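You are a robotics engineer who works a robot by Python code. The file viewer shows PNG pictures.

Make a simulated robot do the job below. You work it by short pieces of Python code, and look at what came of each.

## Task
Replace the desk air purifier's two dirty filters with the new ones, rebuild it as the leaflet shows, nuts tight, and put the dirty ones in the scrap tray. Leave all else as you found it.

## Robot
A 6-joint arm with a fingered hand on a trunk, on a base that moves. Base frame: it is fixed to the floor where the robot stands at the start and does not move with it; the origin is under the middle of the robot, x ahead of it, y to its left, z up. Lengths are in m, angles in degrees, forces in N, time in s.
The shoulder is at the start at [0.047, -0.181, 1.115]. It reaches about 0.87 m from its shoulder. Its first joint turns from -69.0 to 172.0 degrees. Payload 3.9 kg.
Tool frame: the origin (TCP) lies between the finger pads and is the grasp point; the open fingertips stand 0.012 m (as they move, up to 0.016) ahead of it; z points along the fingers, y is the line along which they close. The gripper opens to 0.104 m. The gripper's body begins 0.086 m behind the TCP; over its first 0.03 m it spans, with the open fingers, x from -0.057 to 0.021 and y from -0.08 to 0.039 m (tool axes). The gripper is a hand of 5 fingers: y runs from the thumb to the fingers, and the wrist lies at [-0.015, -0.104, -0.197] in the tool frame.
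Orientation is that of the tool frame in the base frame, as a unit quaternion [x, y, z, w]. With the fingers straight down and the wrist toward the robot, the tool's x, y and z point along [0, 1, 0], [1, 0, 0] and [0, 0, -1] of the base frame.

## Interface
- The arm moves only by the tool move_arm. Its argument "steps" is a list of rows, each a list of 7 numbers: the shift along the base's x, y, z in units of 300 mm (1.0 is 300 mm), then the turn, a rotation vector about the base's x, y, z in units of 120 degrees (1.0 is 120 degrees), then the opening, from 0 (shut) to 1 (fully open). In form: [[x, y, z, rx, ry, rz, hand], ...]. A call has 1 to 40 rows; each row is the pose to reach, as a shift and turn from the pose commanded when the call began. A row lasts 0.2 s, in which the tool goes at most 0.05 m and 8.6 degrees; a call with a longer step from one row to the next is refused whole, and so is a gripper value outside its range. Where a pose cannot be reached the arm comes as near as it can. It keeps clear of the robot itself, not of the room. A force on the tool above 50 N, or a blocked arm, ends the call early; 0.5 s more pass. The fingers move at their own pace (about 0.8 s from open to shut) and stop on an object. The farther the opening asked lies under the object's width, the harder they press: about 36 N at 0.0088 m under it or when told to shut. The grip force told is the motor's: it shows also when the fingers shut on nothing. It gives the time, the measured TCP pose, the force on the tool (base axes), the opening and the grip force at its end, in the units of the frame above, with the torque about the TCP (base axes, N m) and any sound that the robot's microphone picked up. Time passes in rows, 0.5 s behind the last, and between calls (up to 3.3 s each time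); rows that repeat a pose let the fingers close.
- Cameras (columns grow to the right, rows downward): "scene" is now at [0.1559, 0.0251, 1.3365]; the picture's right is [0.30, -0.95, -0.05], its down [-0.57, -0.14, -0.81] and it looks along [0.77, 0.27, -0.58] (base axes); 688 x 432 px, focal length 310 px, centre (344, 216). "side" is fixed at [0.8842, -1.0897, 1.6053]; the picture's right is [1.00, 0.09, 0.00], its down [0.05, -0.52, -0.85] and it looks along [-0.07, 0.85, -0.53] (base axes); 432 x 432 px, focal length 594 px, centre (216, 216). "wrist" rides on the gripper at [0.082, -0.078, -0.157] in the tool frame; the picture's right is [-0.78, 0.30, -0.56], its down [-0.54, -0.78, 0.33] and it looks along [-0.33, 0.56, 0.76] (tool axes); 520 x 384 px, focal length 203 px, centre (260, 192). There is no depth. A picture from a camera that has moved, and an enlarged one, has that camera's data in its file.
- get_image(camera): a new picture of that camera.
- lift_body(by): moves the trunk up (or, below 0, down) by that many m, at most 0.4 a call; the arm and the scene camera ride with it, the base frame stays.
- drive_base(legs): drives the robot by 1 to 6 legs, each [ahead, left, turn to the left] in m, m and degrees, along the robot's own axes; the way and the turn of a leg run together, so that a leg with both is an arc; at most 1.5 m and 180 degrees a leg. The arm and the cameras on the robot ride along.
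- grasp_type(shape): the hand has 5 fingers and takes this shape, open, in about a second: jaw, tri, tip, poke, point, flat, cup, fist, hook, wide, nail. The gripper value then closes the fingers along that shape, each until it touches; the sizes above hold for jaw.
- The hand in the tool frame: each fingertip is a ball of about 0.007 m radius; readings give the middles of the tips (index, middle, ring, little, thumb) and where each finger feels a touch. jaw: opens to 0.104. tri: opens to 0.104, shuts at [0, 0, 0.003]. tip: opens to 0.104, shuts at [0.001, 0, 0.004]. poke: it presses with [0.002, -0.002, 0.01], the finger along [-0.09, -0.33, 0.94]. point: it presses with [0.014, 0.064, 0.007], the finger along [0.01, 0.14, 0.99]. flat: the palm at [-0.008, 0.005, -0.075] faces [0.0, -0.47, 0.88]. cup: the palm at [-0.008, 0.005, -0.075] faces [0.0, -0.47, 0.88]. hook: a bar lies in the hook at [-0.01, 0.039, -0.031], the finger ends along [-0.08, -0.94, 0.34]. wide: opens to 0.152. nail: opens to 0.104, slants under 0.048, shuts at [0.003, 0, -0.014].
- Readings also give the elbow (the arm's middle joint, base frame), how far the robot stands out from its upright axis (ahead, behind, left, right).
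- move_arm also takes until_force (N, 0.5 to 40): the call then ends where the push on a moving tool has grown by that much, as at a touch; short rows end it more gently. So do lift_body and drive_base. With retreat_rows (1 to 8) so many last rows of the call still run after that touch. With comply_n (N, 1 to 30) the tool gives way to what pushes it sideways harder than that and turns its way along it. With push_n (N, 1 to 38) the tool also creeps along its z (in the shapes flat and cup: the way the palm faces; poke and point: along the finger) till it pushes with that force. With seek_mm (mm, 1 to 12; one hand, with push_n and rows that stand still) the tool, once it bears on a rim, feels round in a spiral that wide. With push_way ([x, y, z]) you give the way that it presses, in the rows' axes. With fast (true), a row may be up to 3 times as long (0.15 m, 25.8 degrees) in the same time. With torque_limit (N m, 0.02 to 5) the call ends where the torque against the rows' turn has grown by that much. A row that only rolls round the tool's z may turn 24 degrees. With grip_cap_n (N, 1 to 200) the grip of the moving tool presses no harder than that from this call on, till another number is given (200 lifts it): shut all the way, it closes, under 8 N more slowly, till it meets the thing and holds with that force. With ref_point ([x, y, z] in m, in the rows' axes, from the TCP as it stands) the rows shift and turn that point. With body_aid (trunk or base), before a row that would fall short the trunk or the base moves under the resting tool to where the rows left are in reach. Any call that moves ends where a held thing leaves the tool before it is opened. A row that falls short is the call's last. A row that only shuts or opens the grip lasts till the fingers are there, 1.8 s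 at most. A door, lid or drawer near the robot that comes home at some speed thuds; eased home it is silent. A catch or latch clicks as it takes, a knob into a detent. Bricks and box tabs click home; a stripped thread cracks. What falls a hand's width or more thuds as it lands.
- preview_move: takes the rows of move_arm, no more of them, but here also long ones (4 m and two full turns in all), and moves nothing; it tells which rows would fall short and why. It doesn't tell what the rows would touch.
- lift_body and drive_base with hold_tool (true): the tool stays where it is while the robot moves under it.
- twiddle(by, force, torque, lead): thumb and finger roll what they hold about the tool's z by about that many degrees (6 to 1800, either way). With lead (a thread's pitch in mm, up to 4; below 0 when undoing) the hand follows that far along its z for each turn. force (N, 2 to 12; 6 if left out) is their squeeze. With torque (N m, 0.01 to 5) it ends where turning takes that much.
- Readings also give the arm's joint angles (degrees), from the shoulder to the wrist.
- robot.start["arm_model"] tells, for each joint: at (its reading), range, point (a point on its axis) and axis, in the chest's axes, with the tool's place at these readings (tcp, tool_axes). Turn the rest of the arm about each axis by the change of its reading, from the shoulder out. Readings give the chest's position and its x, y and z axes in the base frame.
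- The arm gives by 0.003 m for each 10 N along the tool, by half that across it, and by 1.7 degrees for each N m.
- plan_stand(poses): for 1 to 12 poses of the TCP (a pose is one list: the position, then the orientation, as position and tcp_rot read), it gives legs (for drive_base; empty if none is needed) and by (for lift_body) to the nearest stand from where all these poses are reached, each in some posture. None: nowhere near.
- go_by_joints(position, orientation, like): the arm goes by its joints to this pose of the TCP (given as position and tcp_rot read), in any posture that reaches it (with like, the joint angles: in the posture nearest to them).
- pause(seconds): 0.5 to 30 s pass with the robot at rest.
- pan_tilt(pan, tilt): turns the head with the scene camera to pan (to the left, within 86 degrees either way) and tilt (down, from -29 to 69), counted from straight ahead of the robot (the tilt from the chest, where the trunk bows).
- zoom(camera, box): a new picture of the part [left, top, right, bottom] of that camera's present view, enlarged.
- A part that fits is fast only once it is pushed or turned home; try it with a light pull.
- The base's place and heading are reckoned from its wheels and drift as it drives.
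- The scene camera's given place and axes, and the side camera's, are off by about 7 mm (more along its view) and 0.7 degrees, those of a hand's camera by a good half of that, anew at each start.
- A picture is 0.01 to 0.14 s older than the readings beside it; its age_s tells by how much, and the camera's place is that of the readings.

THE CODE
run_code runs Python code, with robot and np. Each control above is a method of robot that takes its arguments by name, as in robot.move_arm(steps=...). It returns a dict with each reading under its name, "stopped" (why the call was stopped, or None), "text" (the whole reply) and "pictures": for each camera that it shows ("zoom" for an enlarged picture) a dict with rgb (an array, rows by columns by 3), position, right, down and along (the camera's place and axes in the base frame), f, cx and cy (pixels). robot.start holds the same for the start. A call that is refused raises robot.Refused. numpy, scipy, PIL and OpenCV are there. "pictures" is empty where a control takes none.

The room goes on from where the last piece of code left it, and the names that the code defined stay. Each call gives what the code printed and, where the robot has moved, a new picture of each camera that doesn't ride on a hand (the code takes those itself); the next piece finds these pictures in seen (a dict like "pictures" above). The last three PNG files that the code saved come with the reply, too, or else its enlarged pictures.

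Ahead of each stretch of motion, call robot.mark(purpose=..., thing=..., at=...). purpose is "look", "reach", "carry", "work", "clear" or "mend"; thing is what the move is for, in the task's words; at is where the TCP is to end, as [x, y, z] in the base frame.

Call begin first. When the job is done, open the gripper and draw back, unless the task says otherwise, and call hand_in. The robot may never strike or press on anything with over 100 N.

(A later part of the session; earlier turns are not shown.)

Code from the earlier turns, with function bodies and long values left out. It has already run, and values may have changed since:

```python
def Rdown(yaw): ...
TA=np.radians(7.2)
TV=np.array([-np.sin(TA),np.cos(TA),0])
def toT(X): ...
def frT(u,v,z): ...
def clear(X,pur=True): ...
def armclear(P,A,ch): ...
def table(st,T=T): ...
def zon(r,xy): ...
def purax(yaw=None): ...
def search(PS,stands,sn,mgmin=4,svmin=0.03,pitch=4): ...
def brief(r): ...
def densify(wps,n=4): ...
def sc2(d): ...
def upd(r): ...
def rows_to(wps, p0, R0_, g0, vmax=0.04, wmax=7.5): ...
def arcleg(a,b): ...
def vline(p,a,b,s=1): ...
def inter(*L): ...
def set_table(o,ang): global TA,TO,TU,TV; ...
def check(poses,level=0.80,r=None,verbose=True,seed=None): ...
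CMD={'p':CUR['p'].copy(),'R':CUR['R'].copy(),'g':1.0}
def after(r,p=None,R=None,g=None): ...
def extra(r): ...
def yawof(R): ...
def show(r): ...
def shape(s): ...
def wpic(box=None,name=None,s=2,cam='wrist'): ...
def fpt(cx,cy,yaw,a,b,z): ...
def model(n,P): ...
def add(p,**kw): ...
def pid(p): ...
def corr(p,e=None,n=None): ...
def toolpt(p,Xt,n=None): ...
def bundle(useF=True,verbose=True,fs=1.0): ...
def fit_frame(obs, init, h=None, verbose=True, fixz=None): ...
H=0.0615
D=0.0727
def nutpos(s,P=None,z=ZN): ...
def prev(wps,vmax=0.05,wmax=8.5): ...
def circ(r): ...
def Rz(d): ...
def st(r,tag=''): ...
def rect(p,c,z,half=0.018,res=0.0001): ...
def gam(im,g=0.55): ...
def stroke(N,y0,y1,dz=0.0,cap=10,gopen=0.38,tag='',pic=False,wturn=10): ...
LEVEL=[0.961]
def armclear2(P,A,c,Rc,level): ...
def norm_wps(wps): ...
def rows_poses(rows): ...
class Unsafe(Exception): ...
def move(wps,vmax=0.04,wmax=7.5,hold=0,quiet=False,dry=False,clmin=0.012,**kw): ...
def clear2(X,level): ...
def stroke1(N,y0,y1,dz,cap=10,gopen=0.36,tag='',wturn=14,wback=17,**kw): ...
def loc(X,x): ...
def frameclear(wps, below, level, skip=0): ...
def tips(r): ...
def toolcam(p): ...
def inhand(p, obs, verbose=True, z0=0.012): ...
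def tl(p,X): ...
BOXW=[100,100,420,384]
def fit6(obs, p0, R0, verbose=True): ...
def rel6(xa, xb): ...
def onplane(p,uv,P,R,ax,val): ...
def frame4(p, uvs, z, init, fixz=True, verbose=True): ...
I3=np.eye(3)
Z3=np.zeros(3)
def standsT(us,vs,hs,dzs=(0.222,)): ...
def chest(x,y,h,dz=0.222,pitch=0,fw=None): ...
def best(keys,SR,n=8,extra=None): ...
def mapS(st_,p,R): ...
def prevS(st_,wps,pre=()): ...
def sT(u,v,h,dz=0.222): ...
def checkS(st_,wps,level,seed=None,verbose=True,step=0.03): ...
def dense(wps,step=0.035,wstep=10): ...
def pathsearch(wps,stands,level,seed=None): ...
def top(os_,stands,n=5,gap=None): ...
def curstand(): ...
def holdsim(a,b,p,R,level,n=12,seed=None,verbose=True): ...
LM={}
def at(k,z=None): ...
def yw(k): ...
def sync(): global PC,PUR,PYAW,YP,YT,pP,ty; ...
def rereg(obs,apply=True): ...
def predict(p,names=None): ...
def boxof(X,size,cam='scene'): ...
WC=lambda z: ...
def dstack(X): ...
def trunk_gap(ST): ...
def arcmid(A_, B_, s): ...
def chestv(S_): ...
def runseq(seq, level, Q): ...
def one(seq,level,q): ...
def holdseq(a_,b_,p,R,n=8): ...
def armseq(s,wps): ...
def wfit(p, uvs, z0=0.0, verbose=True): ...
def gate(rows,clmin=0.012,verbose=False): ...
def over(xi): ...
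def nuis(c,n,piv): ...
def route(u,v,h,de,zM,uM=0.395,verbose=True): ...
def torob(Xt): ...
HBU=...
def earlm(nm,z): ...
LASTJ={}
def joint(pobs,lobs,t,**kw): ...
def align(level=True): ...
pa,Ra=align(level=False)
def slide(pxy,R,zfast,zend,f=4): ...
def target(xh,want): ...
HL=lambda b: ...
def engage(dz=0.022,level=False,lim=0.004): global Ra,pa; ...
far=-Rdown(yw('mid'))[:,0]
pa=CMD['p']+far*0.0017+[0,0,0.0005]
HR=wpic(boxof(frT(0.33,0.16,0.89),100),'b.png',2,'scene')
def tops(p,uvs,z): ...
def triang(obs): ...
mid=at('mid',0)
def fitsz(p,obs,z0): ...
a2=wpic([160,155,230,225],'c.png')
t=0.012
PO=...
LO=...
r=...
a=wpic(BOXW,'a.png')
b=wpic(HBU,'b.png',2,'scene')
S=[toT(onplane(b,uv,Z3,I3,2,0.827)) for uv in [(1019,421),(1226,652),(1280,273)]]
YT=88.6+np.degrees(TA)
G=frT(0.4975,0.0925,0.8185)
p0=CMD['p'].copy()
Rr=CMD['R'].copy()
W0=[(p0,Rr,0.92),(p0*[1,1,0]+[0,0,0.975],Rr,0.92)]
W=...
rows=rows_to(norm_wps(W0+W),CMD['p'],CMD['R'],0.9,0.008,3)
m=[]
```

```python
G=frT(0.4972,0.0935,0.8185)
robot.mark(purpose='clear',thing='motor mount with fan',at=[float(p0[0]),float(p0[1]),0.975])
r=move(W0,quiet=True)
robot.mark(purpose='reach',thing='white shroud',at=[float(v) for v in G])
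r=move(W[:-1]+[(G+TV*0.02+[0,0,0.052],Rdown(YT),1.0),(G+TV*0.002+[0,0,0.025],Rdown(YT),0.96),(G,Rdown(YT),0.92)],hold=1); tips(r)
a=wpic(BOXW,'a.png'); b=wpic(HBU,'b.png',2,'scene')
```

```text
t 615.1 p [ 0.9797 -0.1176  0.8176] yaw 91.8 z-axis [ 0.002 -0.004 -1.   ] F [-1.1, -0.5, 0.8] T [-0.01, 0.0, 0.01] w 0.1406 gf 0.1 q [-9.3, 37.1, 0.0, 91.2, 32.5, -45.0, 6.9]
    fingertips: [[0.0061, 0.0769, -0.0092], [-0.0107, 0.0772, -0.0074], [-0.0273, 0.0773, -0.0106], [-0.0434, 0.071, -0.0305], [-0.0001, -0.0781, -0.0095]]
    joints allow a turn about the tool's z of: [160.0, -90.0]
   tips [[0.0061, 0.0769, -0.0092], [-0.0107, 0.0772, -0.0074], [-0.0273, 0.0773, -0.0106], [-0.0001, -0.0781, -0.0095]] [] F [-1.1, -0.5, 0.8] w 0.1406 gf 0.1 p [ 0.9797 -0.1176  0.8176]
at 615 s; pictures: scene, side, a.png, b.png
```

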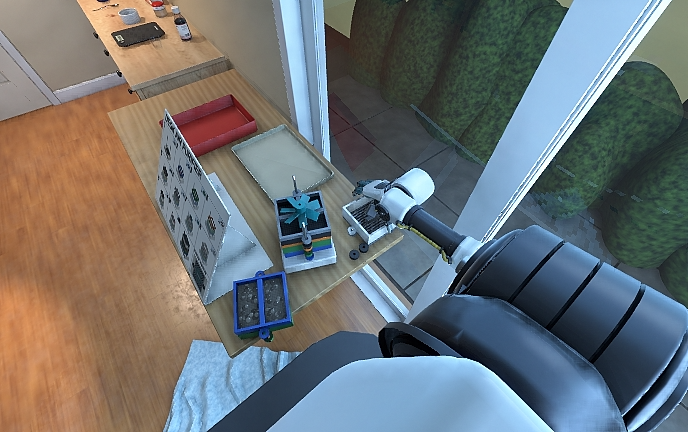

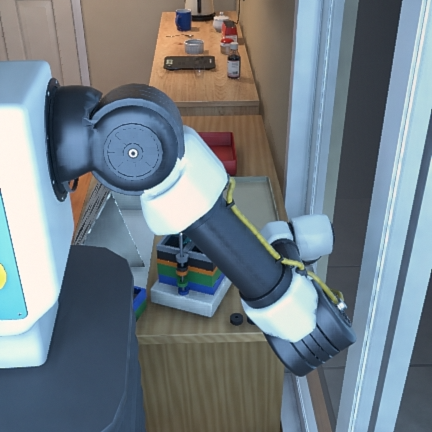

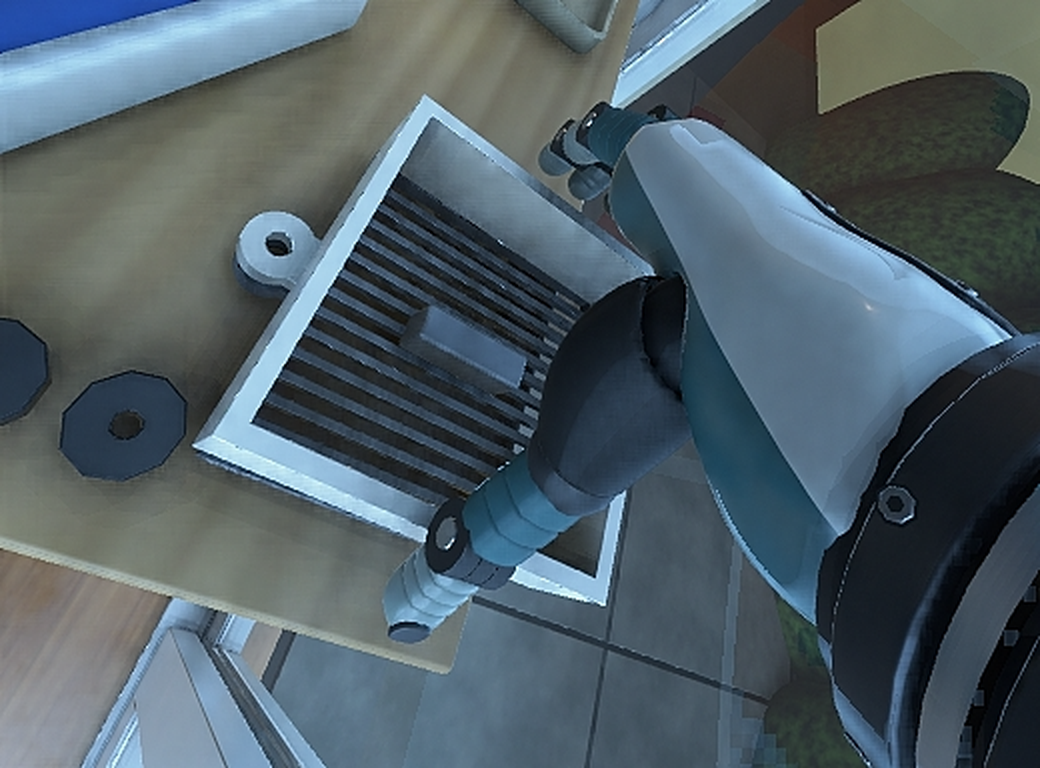

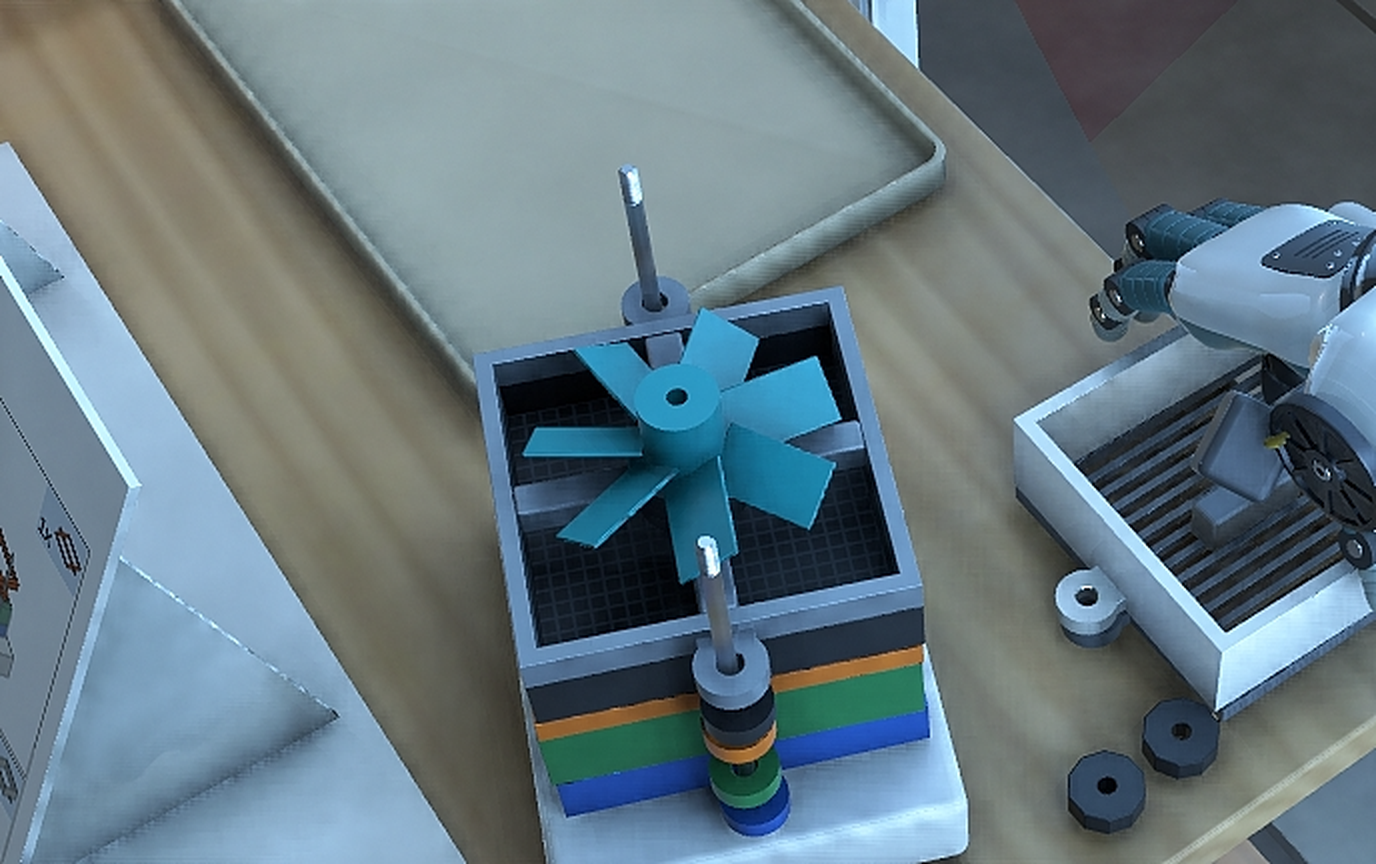

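```python
HR2=b
tops(b,[(519,667),(921,585),(843,287),(473,355)],0.914)
xh=wfit(a,[(425,95),(201,442),(607,606)],-0.009)
assert np.abs(xh[:2]).max()<0.006
r=move([(CMD['p'],CMD['R'],0.70)],hold=2,grip_cap_n=12,quiet=True); tips(r)
robot.mark(purpose='carry',thing='white shroud',at=[float(mid[0]),float(mid[1]),0.9455])
r=move([(G+[0,0,0.025],Rdown(YT)),(G+TV*0.003+[0,0,0.045],Rdown(YT))],vmax=0.013,hold=1,quiet=True); tips(r)
a=wpic(BOXW,'a.png'); b=wpic(boxof(G,70),'b.png',2,'scene')
```

```text
tool mm [  1.9  -3.1 -11.7] deg -0.1 res [-4.6 -1.7  3.5 -1.6 -0.6  3.6]
   tips [[0.0069, 0.0666, -0.0015], [-0.011, 0.0634, 0.0007], [-0.0282, 0.0647, -0.0018], [0.0016, -0.0707, -0.0038]] ['touch: [[0.0065, 0.0602, -0.0092], [-0.0105, 0.0592, 0.0001], [-0.0274, 0.0591, -0.0045], -, [0.002, -0.064, -0.0087]]'] F [-0.11, -0.24, 1.7] w 0.1161 gf 12.0 p [ 0.9797 -0.1183  0.8186]
   tips [[0.0073, 0.0668, -0.0007], [-0.0105, 0.065, 0.0015], [-0.0269, 0.0655, -0.0023], [0.0001, -0.0699, -0.0026]] ['touch: [[0.007, 0.0591, -0.0092], [-0.0106, 0.0601, 0.0012], [-0.0277, 0.0604, -0.0064], -, [0.0001, -0.0642, -0.0091]]'] F [-0.5, 0.7, -1.4] w 0.1155 gf 11.9 p [ 0.9789 -0.1152  0.8613]
at 618 s; pictures: scene, side, a.png, b.png
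```

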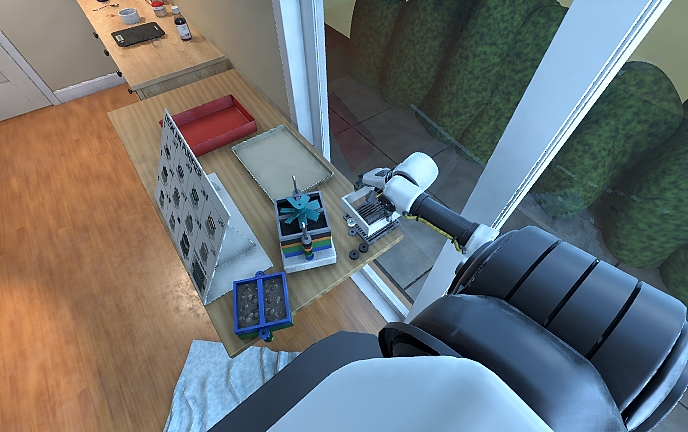

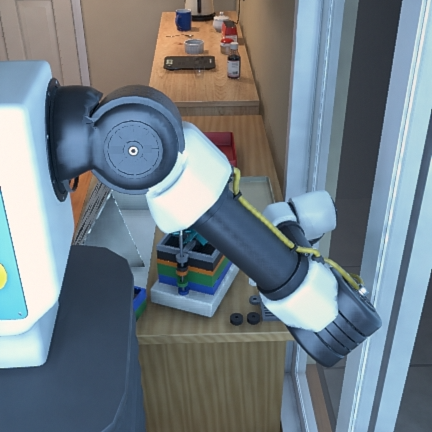

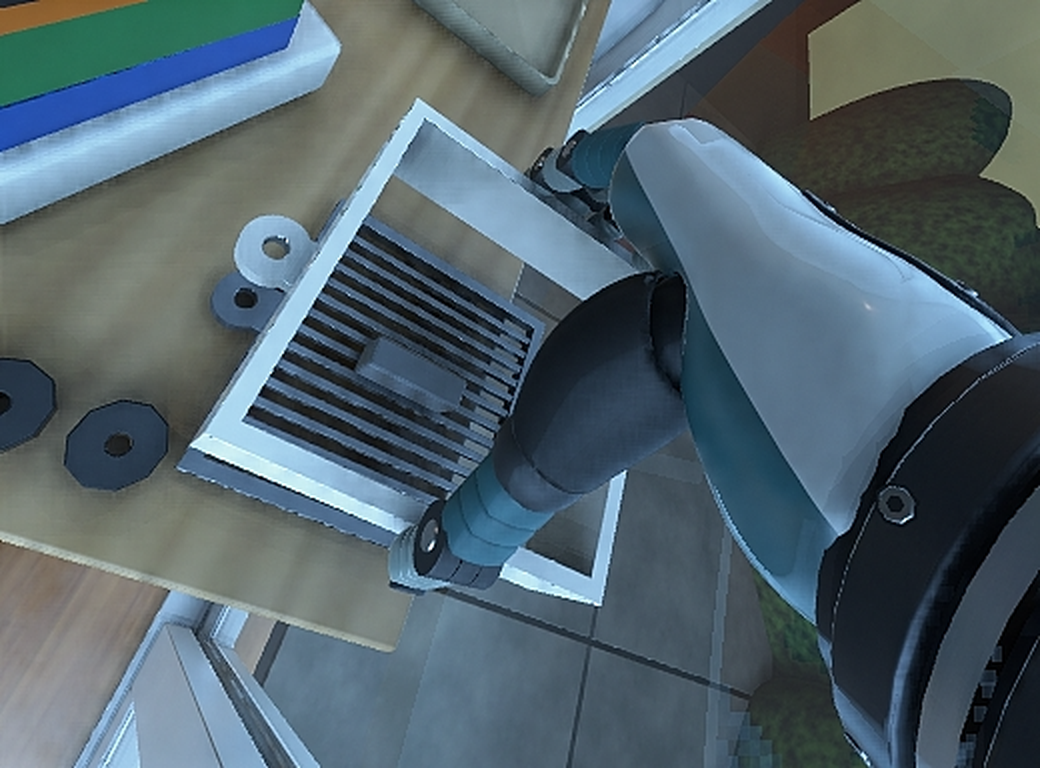

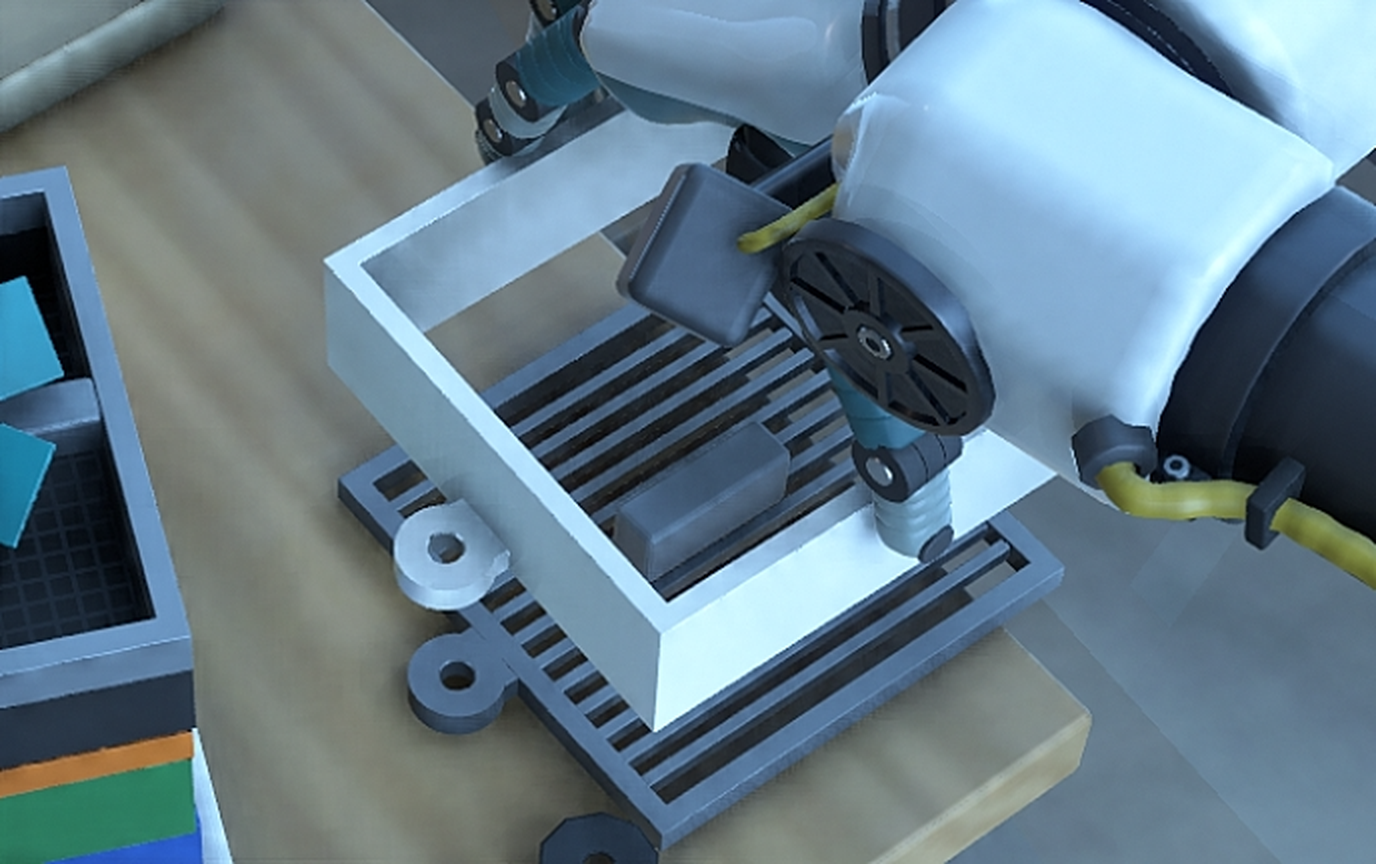

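```python
xi=wfit(a,[(418,98),(207,436),(602,607)],-0.008)
xi2=np.r_[xi[0]-0.0002,xi[1]+0.0002,xi[2],xi[3]+np.radians(0.7)]; Pm,ym=over(xi2); print(Pm,ym)
below=0.040-0.009
W=[(frT(0.485,0.165,0.925),Rdown(96)),(frT(0.468,0.205,0.995),Rdown(106)),(frT(0.43,0.205,1.024),Rdown(120)),(frT(0.37,0.18,1.025),Rdown(139)),(Pm+[0,0,1.023],Rdown(ym)),(Pm+[0,0,1.0135],Rdown(ym))]
move(W,dry='v'); print(frameclear(W[:-1],below,0.915))
```

```text
tool mm [ 1.4 -2.3 -8.9] deg 0.1 res [ 1.7 -0.9 -0.3  1.2 -1.1 -0.9]
[ 0.7814 -0.0722  0.    ] 160.97866999803327
[0.493 0.119 0.884] [ -6.  43.   0.  98.  36. -53.  10.] elT [ 0.47 -0.3   1.1 ] err 0.000 cl 0.039 mg 46 sv 0.095
[0.489 0.142 0.905] [ -1.  41.   0.  96.  38. -57.   7.] elT [ 0.46 -0.27  1.1 ] err 0.000 cl 0.044 mg 48 sv 0.095
[0.485 0.165 0.925] [  5.  40.   0.  95.  38. -62.   3.] elT [ 0.45 -0.25  1.1 ] err 0.000 cl 0.044 mg 49 sv 0.096
[0.479 0.178 0.948] [  9.  40.   0.  95.  41. -66.  -0.] elT [ 0.45 -0.23  1.1 ] err 0.000 cl 0.039 mg 49 sv 0.093
[0.474 0.192 0.972] [ 13.  40.   0.  94.  43. -70.  -4.] elT [ 0.45 -0.21  1.11] err 0.000 cl 0.037 mg 45 sv 0.091
[0.468 0.205 0.995] [ 18.  39.   0.  93.  45. -74.  -8.] elT [ 0.45 -0.19  1.11] err 0.000 cl 0.040 mg 41 sv 0.090
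[0.449 0.205 1.01 ] [ 20.  39.   0.  95.  49. -78. -13.] elT [ 0.45 -0.19  1.11] err 0.000 cl 0.042 mg 37 sv 0.089
[0.43  0.205 1.024] [ 22.  38.   0.  96.  52. -82. -18.] elT [ 0.44 -0.18  1.12] err 0.000 cl 0.045 mg 33 sv 0.088
[0.41  0.197 1.024] [ 22.  38.   0.  98.  55. -84. -22.] elT [ 0.44 -0.18  1.11] err 0.000 cl 0.048 mg 31 sv 0.088
[0.39  0.188 1.025] [ 21.  37.   0. 100.  57. -86. -26.] elT [ 0.44 -0.18  1.11] err 0.000 cl 0.053 mg 29 sv 0.088
[0.37  0.18  1.025] [ 22.  35.   0. 101.  59. -89. -30.] elT [ 0.43 -0.17  1.11] err 0.000 cl 0.059 mg 26 sv 0.088
[0.347 0.17  1.024] [ 22.  33.   0. 103.  61. -93. -34.] elT [ 0.42 -0.17  1.1 ] err 0.000 cl 0.069 mg 22 sv 0.089
[0.325 0.16  1.024] [ 22.  31.   0. 104.  62. -97. -39.] elT [ 0.41 -0.17  1.09] err 0.000 cl 0.082 mg 18 sv 0.091
[0.302 0.151 1.023] [  23.   28.    0.  105.   63. -102.  -43.] elT [ 0.39 -0.16  1.09] err 0.000 cl 0.098 mg 13 sv 0.092
[0.302 0.151 1.014] [  22.   27.    0.  104.   62. -101.  -45.] elT [ 0.39 -0.16  1.08] err 0.000 cl 0.101 mg 14 sv 0.094
True err 0.0000 cl 0.037 mg 13.3 sv 0.088 | every row is in reach 15 rows
0.01485708421525052
at 618 s; pictures: scene, side
```

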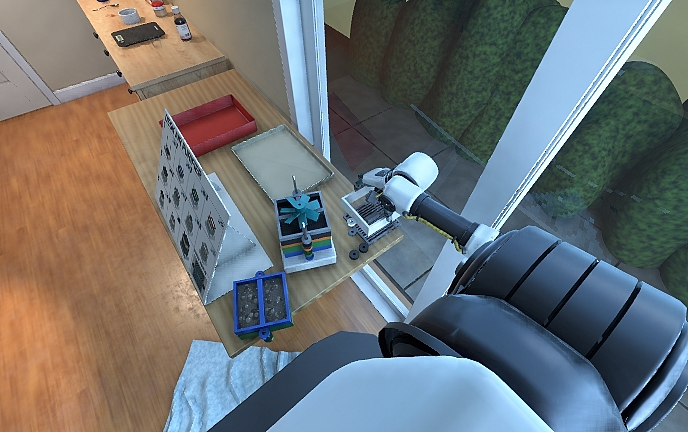

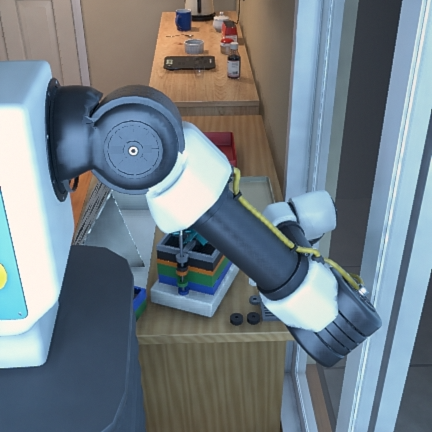

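```python
r=move(W,vmax=0.032,wmax=6,hold=2); tips(r)
a=wpic(BOXW,'a.png'); b=wpic(HBU,'b.png',2,'scene'); a2=wpic([155,160,225,230],'c.png'); predict(a); predict(b); predict(a2)
```

```text
t 622.5 p [ 0.7822 -0.0724  1.0129] yaw 160.7 z-axis [ 0.002  0.001 -1.   ] F [0.2, 0.8, -0.8] T [0.02, 0.03, -0.01] w 0.1173 gf 11.8 q [21.7, 27.1, 0.0, 105.7, 61.6, -101.0, -43.8]
    mean force: [0.03, 0.08, -1.31]
    fingertips: [[0.0055, 0.0656, -0.001], [-0.0106, 0.0649, 0.0021], [-0.027, 0.0649, -0.0027], [-0.0437, 0.055, -0.0182], [-0.0001, -0.0685, -0.0045]]
    touch: [[0.0071, 0.06, -0.0076], [-0.0105, 0.06, 0.0022], [-0.027, 0.06, -0.0067], -, [0.0008, -0.0637, -0.0098]]
    joints allow a turn about the tool's z of: [110.0, -20.0]
   tips [[0.0055, 0.0656, -0.001], [-0.0106, 0.0649, 0.0021], [-0.027, 0.0649, -0.0027], [-0.0001, -0.0685, -0.0045]] ['touch: [[0.0071, 0.06, -0.0076], [-0.0105, 0.06, 0.0022], [-0.027, 0.06, -0.0067], -, [0.0008, -0.0637, -0.0098]]'] F [0.03, 0.08, -1.31] w 0.1173 gf 11.8 p [ 0.7822 -0.0724  1.0129]
{'foot_near': (307, 248), 'foot_far': (693, 333), 'nut1': (27, 573), 'nut2': (7, 662), 'rod_near': (268, 257), 'foot_front': (342, 46), 'rod_far': (578, 437), 'foot_rf': (422, 453), 'foot_rn': (208, 346), 'thr_near': (260, 269), 'thr_far': (559, 439), 'ear_blue': (209, 343), 'ear_green': (215, 335), 'top_nl': (331, 212), 'top_nr': (169, 455), 'top_fr': (438, 570), 'top_fl': (521, 333), 'ear_black': (227, 317)}
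{'foot_far': (11, 141), 'nut1': (1110, 786), 'nut2': (1185, 731), 'leaf_top': (141, 486), 'rod_near': (712, 541), 'rod_far': (633, 169), 'foot_rf': (686, 464), 'foot_rn': (758, 807), 'thr_near': (716, 568), 'thr_far': (638, 199), 'ear_blue': (756, 796), 'ear_green': (750, 764), 'top_nl': (521, 667), 'top_nr': (923, 585), 'top_fr': (845, 287), 'top_fl': (475, 355), 'ear_black': (739, 701)}
{'foot_near': (427, 348), 'rod_near': (267, 386), 'foot_rn': (22, 747), 'thr_near': (234, 434), 'ear_blue': (30, 735), 'ear_green': (53, 702), 'top_nl': (524, 202), 'ear_black': (102, 629)}
at 622 s; pictures: scene, side, a.png, b.png, c.png
```

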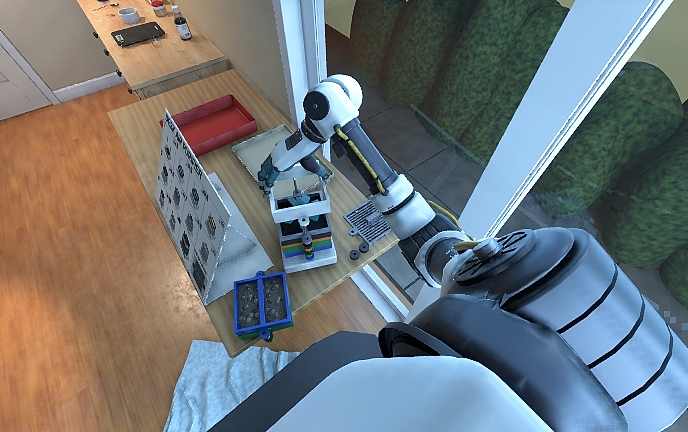

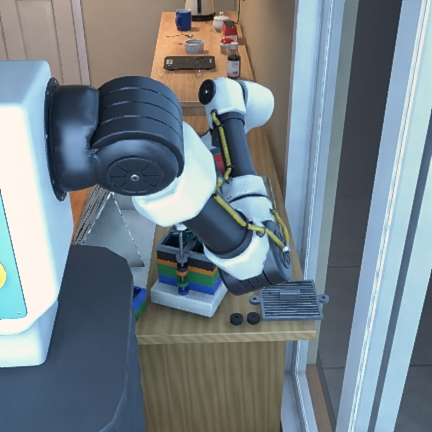

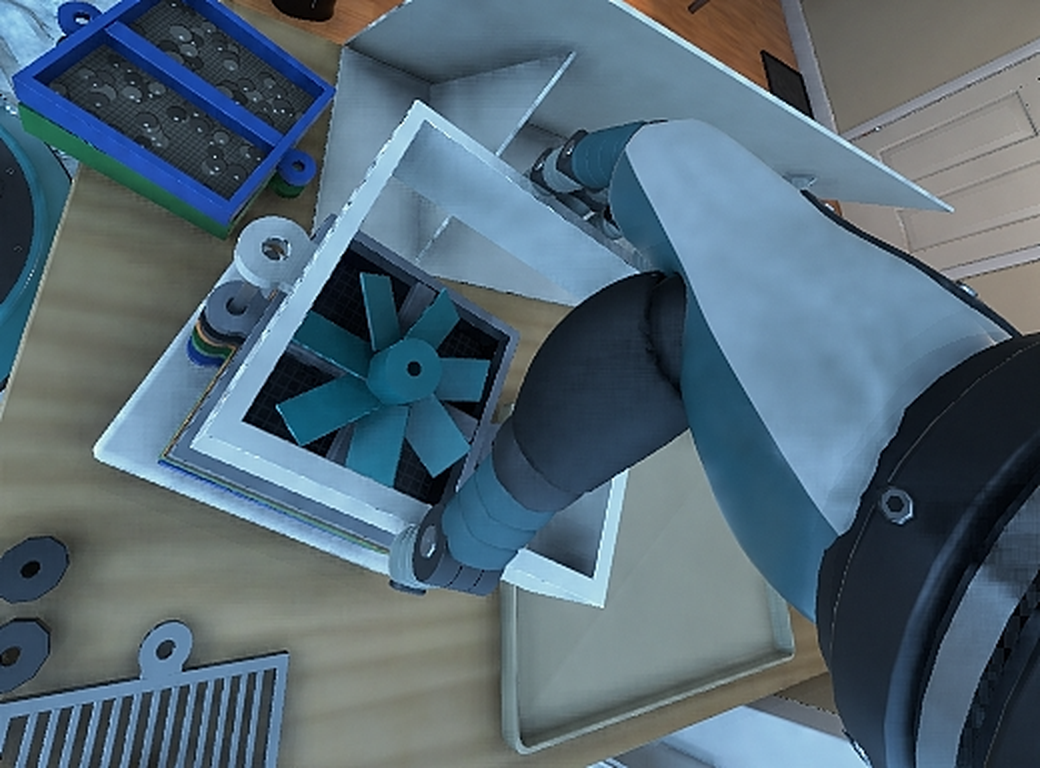

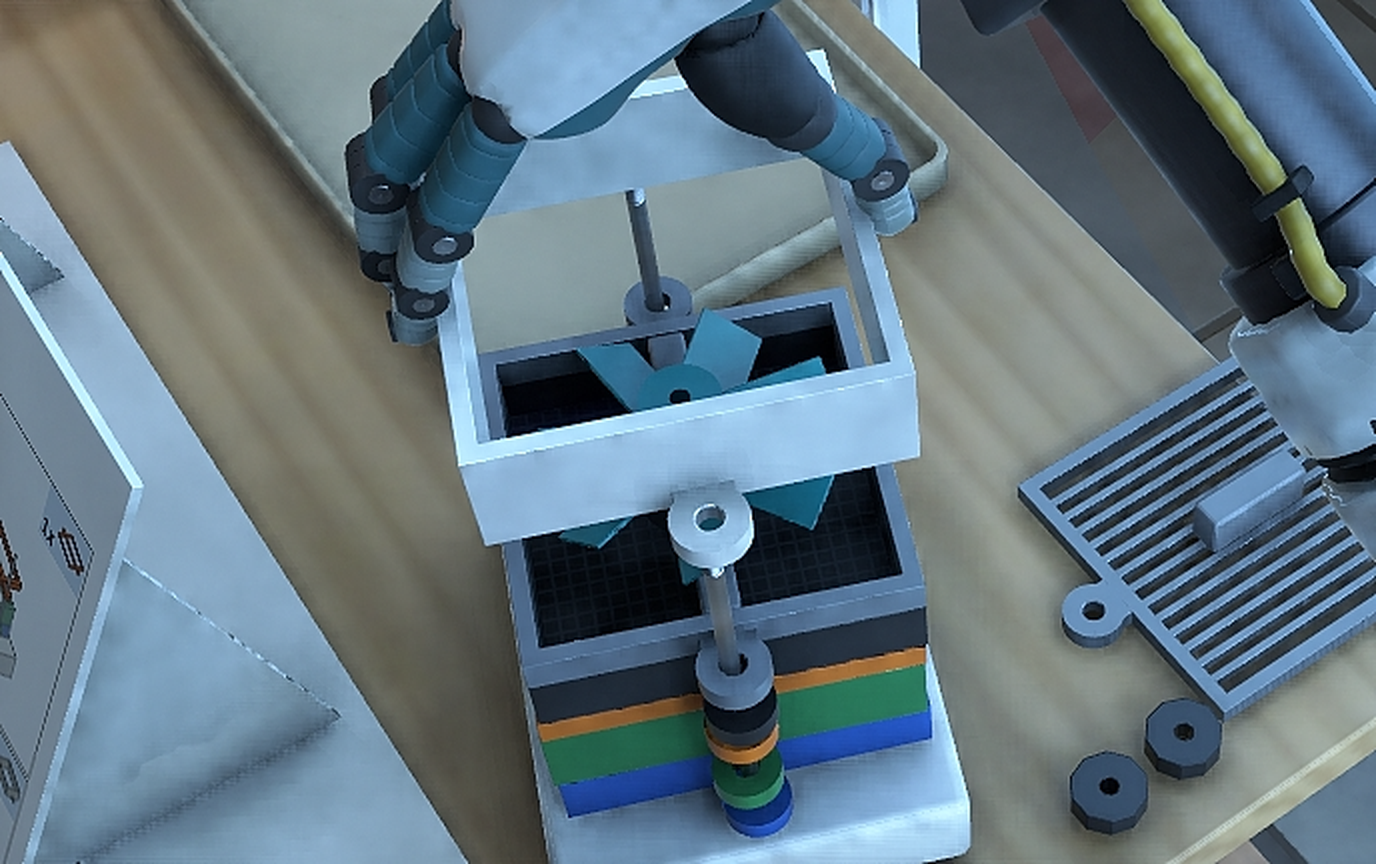

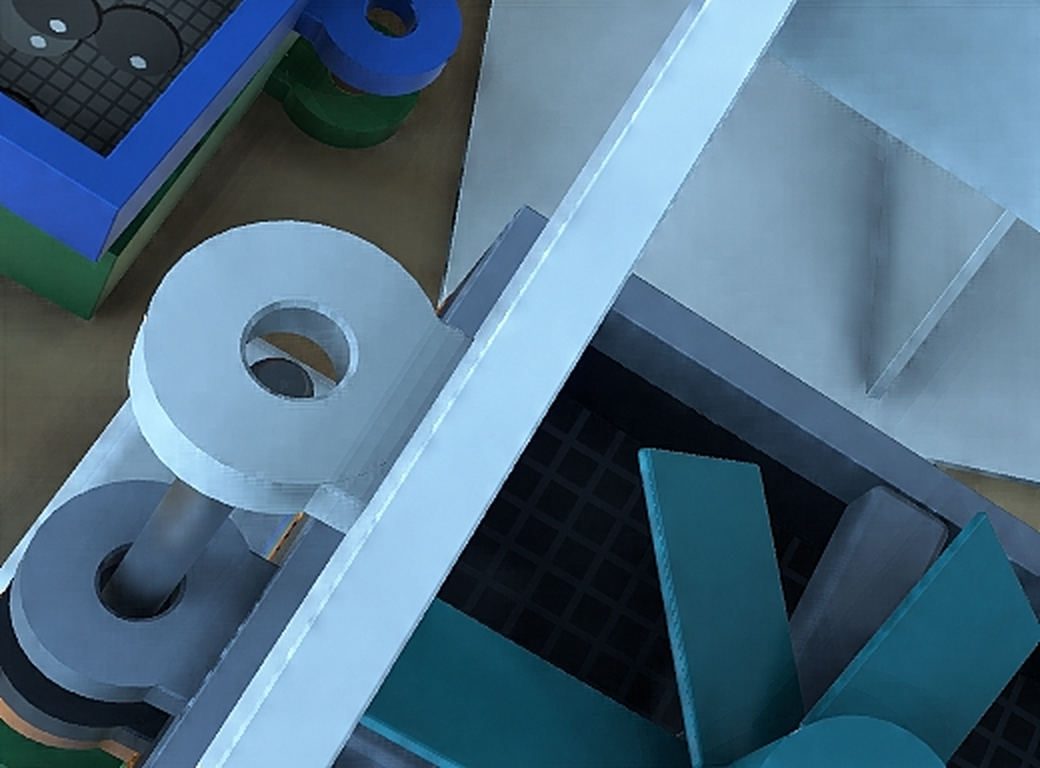

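```python
t=0.040
PO=[(b,(H,H,0),(459,466)),(b,(H,-H,0),(915,373)),(b,(-H,-H,0),(825,49)),(b,(H,H,t),(484,545)),(b,(H,-H,t),(920,455)),(b,(D,0,0.032),(710,517)),
    (a,(H,H,0),(418,99)),(a,(H,-H,0),(205,437)),(a,(-H,-H,0),(604,608)),(a,(H,-H,t),(190,448)),(a2,(D,0,0.032),(299,349))]
LO=[(a,'top_nr',(170,452)),(a,'top_fl',(521,330)),(a,'nut1',(30,568)),(a,'nut2',(9,656)),(a2,'rod_near',(279,386)),(a2,'top_nl',(527,205)),
    (b,'nut1',(1109,786)),(b,'nut2',(1184,732)),(b,'top_nl',(522,667)),(b,'top_nr',(924,585)),(b,'top_fr',(846,288)),(b,'top_fl',(476,355))]
LM['rod_near_h']=LM['rod_near']
LO+=[(HR,'rod_far',(564,127)),(HR,'rod_near',(650,536))]
joint(PO,LO,t,z0=-0.008)
b2=wpic([288,205,323,240],'b.png',2,'scene'); c=wpic([150,190,230,270],'c.png',2,'side')
```

```text
res [[0.2, -1.3], [0.2, -0.1], [-1.0, -0.1], [1.7, 0.1], [-0.1, 0.8], [0.0, 0.1], [0.4, -0.3], [-0.3, -0.8], [-0.1, -0.1], [-0.1, -0.1], [0.1, 0.5], [1.4, 0.5], [-0.5, 2.1], [-0.2, 0.4], [0.2, 0.3], [-0.8, 0.3], [0.4, -1.9], [0.4, 0.2], [0.5, -0.4], [-1.1, 0.3], [-1.1, 0.7], [-0.6, -0.3], [-0.6, 0.0], [1.3, -0.2], [0.4, -0.0]]
in hand mm [ 2.  -1.8 -9.1] deg [ 0.4 -1.8  0.2] world tilt [1.  1.6]
rod-hole near [-1.2  0.4 -4.1] far [-0.5 -0.5 -8.8] shift [-0.8 -0.1 -6.5] yaw -0.39
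at 622 s; pictures: b.png, c.png
```

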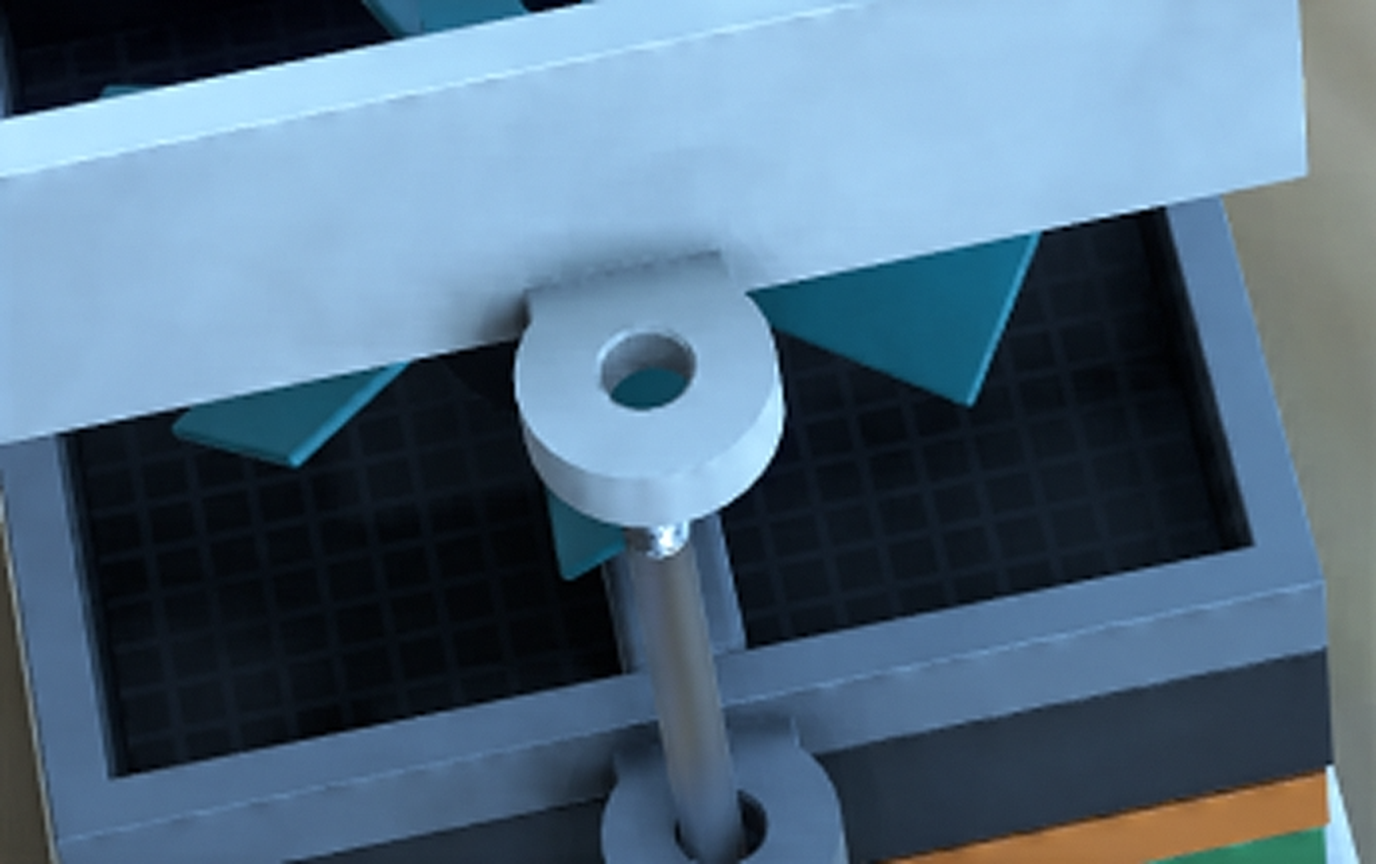

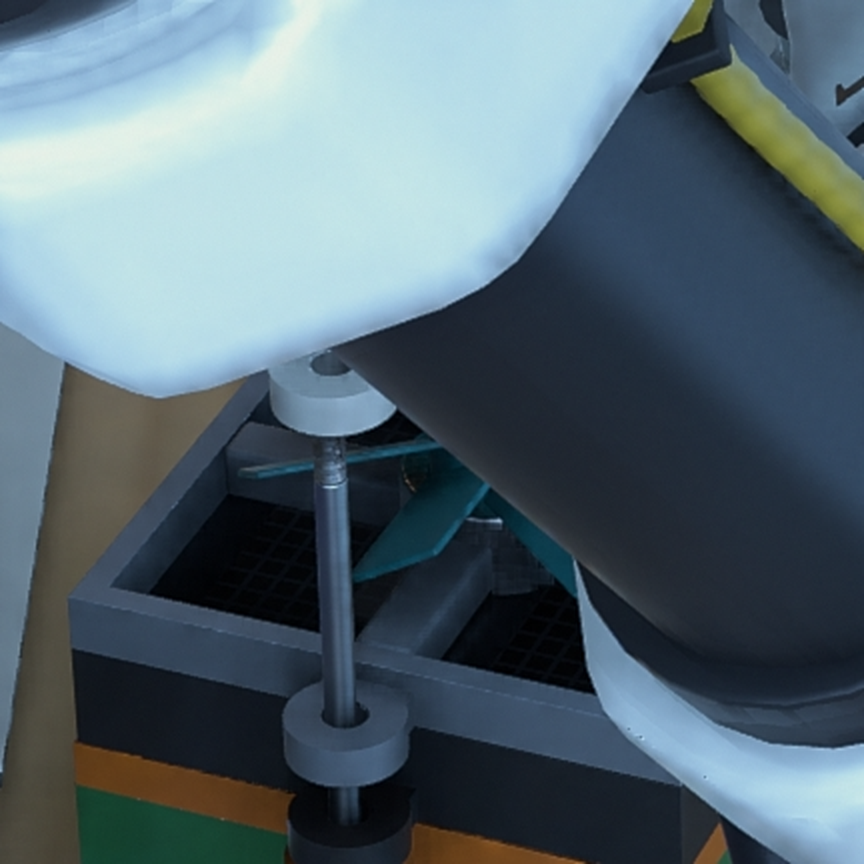

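```python
LASTJ['d']=LASTJ['d']+far*0.0004
r=engage(dz=0.024,level=True)
if not r['stopped']:
    r=move([(pa*[1,1,0]+[0,0,0.965],Ra)],vmax=0.006,until_force=2.5,quiet=True); tips(r)
    if not r['stopped']:
        r=move([(pa*[1,1,0]+[0,0,0.939],Ra)],vmax=0.004,until_force=3.5); tips(r)
a=wpic(BOXW,'a.png'); b=wpic(HBU,'b.png',2,'scene')
```

```text
to [ 0.7813 -0.071   1.0135] 160.58595545983292 [-0.018 -0.028 -0.999]
t 624.9 p [ 0.781  -0.0708  1.0018] yaw 160.5 z-axis [-0.013 -0.016 -1.   ] F [-1.3, -1.0, -0.2] T [0.01, 0.01, -0.04] w 0.115 gf 11.7 q [21.5, 26.7, 0.0, 103.6, 61.8, -100.1, -44.4]
    fingertips: [[0.0055, 0.0656, -0.001], [-0.011, 0.0638, 0.0024], [-0.027, 0.0649, -0.0027], [-0.0437, 0.055, -0.0182], [0.0004, -0.07, -0.0041]]
    touch: [[0.0072, 0.06, -0.0071], [-0.0116, 0.0591, 0.0018], [-0.0269, 0.0592, -0.0056], -, [-0.0006, -0.0646, -0.0089]]
    joints allow a turn about the tool's z of: [110.0, -20.0]
    stopped in row 10: the force on the tool changed by as much as was asked; the commanded pose now lies on the row's line, as far along as the tool got
   tips [[0.0055, 0.0656, -0.001], [-0.011, 0.0638, 0.0024], [-0.027, 0.0649, -0.0027], [0.0004, -0.07, -0.0041]] ['touch: [[0.0072, 0.06, -0.0071], [-0.0116, 0.0591, 0.0018], [-0.0269, 0.0592, -0.0056], -, [-0.0006, -0.0646, -0.0089]]'] F [-1.3, -1.0, -0.2] w 0.115 gf 11.7 p [ 0.781  -0.0708  1.0018]
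at 625 s; pictures: scene, side, a.png, b.png
```

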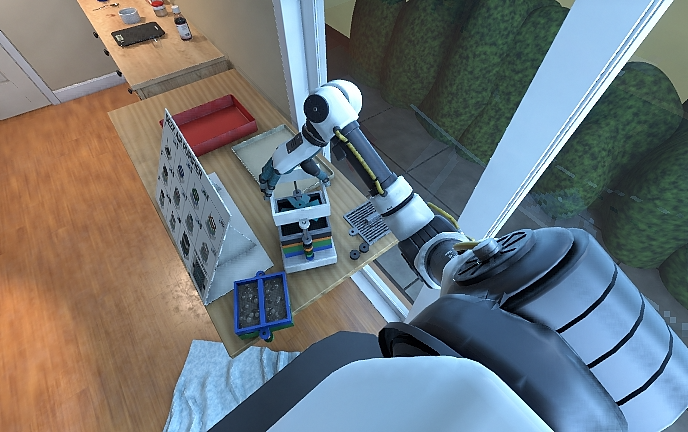

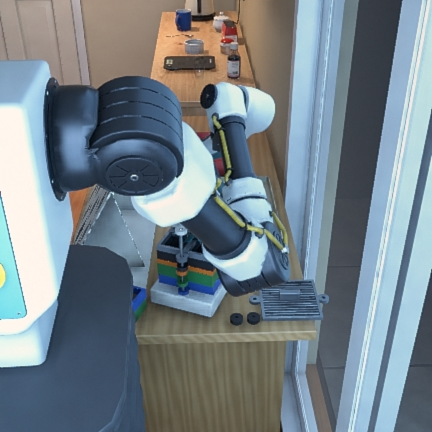

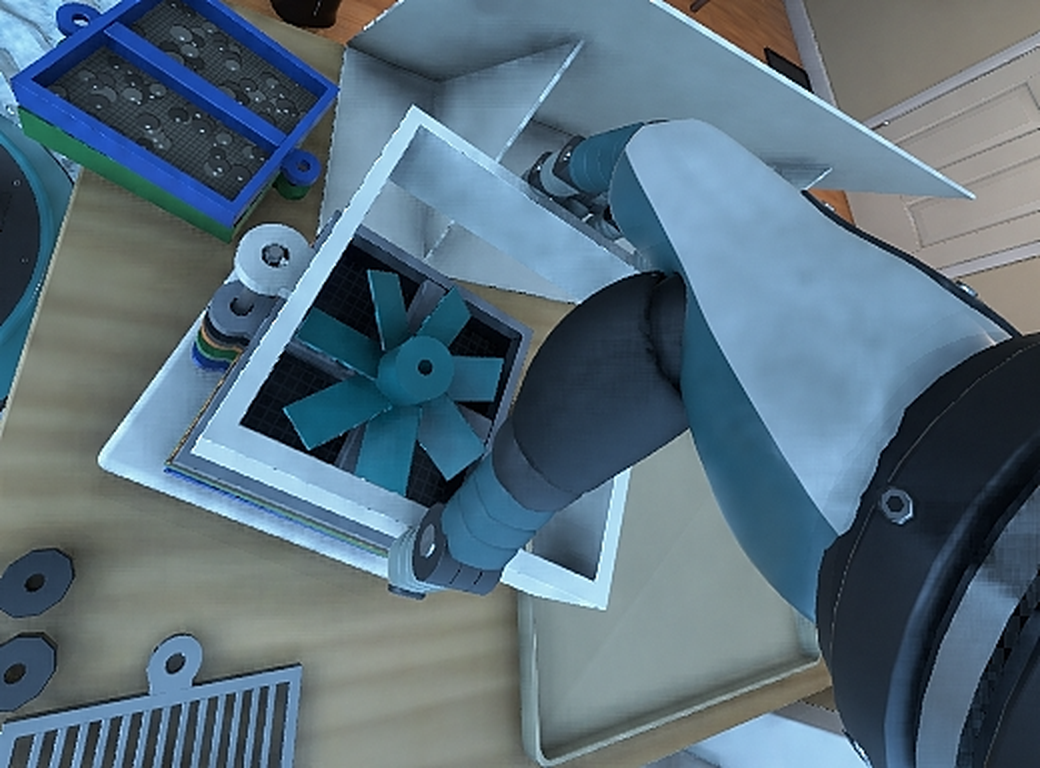

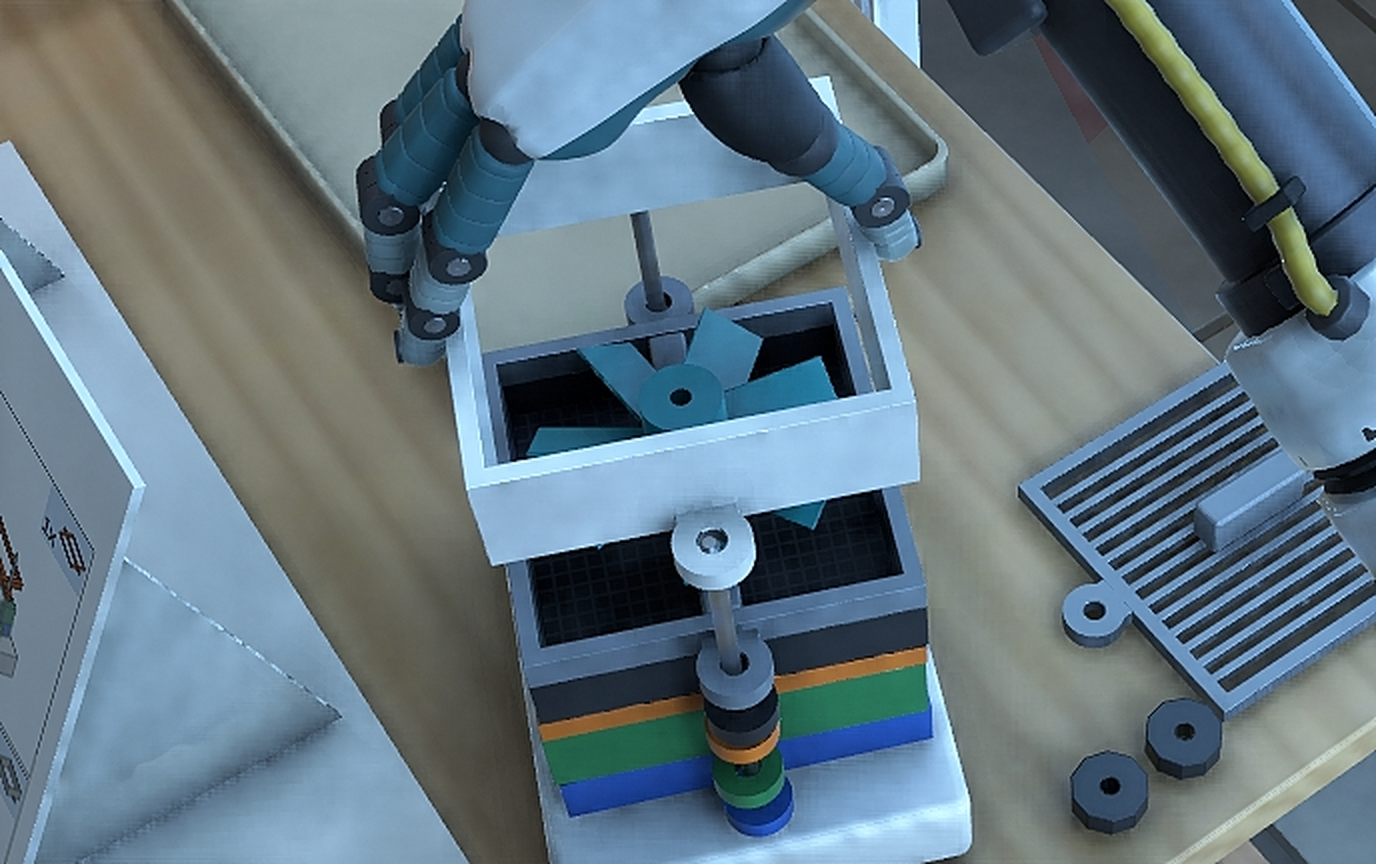

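```python
a2=wpic([155,160,225,230],'c.png')
PO=[(b,(H,H,0),(467,488)),(b,(H,-H,0),(916,400)),(b,(-H,-H,0),(830,77)),(b,(H,H,t),(492,564)),(b,(H,-H,t),(920,480)),(b,(D,0,0.032),(712,541)),
    (a,(H,H,0),(413,105)),(a,(H,-H,0),(204,442)),(a,(-H,-H,0),(606,611)),(a,(H,-H,t),(192,452)),(a,(D,0,0.032),(276,256))]
LO=[(a,'top_nr',(176,459)),(a,'top_fl',(534,331)),(a,'nut1',(35,581)),(a,'nut2',(15,671)),(a,'rod_near',(277,256)),
    (b,'nut1',(1110,786)),(b,'nut2',(1185,732)),(b,'top_nl',(523,667)),(b,'top_nr',(924,585)),(b,'top_fr',(846,288)),(b,'top_fl',(477,355)),(b,'rod_near',(711,542))]
LO+=[(HR,'rod_far',(564,127)),(HR,'rod_near',(650,536))]
joint(PO,LO,t,z0=-0.008)
r=robot.pause(seconds=0.6); upd(r); tips(r); print(r['wrist_torque'],CMD['p'],CMD['R'][:,2])
```

```text
res [[-0.2, -0.5], [0.1, 0.2], [-1.4, -0.3], [0.2, 1.0], [-0.2, 0.5], [0.5, -0.6], [1.5, 0.0], [-0.7, -0.5], [-0.5, 0.0], [0.2, 1.2], [0.2, -0.1], [1.0, 0.2], [-0.5, -0.1], [0.2, -0.1], [0.2, 0.8], [-0.8, -1.4], [0.1, 0.2], [0.2, -0.3], [-1.0, -0.1], [-0.4, 0.5], [-0.0, -0.2], [-0.5, -0.0], [0.2, -0.3], [1.4, 0.1], [0.6, 0.1]]
in hand mm [ 2.8 -3.3 -8.4] deg [ 0.5 -3.4  0.3] world tilt [0.9 2. ]
rod-hole near [-0.7 -0.5  8. ] far [-0.9 -1.1  2.4] shift [-0.8 -0.8  5.2] yaw -0.02
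   tips [[0.0055, 0.0656, -0.001], [-0.011, 0.0638, 0.0024], [-0.027, 0.0649, -0.0027], [0.0004, -0.07, -0.0041]] ['touch: [[0.0074, 0.0601, -0.0071], [-0.0111, 0.0592, 0.0021], [-0.0273, 0.0591, -0.0049], -, [0.0007, -0.0636, -0.0093]]'] F [-1.93, -0.46, -0.54] w 0.115 gf 11.6 p [ 0.781  -0.0708  1.0018]
[0.05, 0.05, 0.01] [ 0.781  -0.0708  1.0018] [-0.0129 -0.0164 -0.9998]
at 625 s; pictures: scene, side, c.png
```

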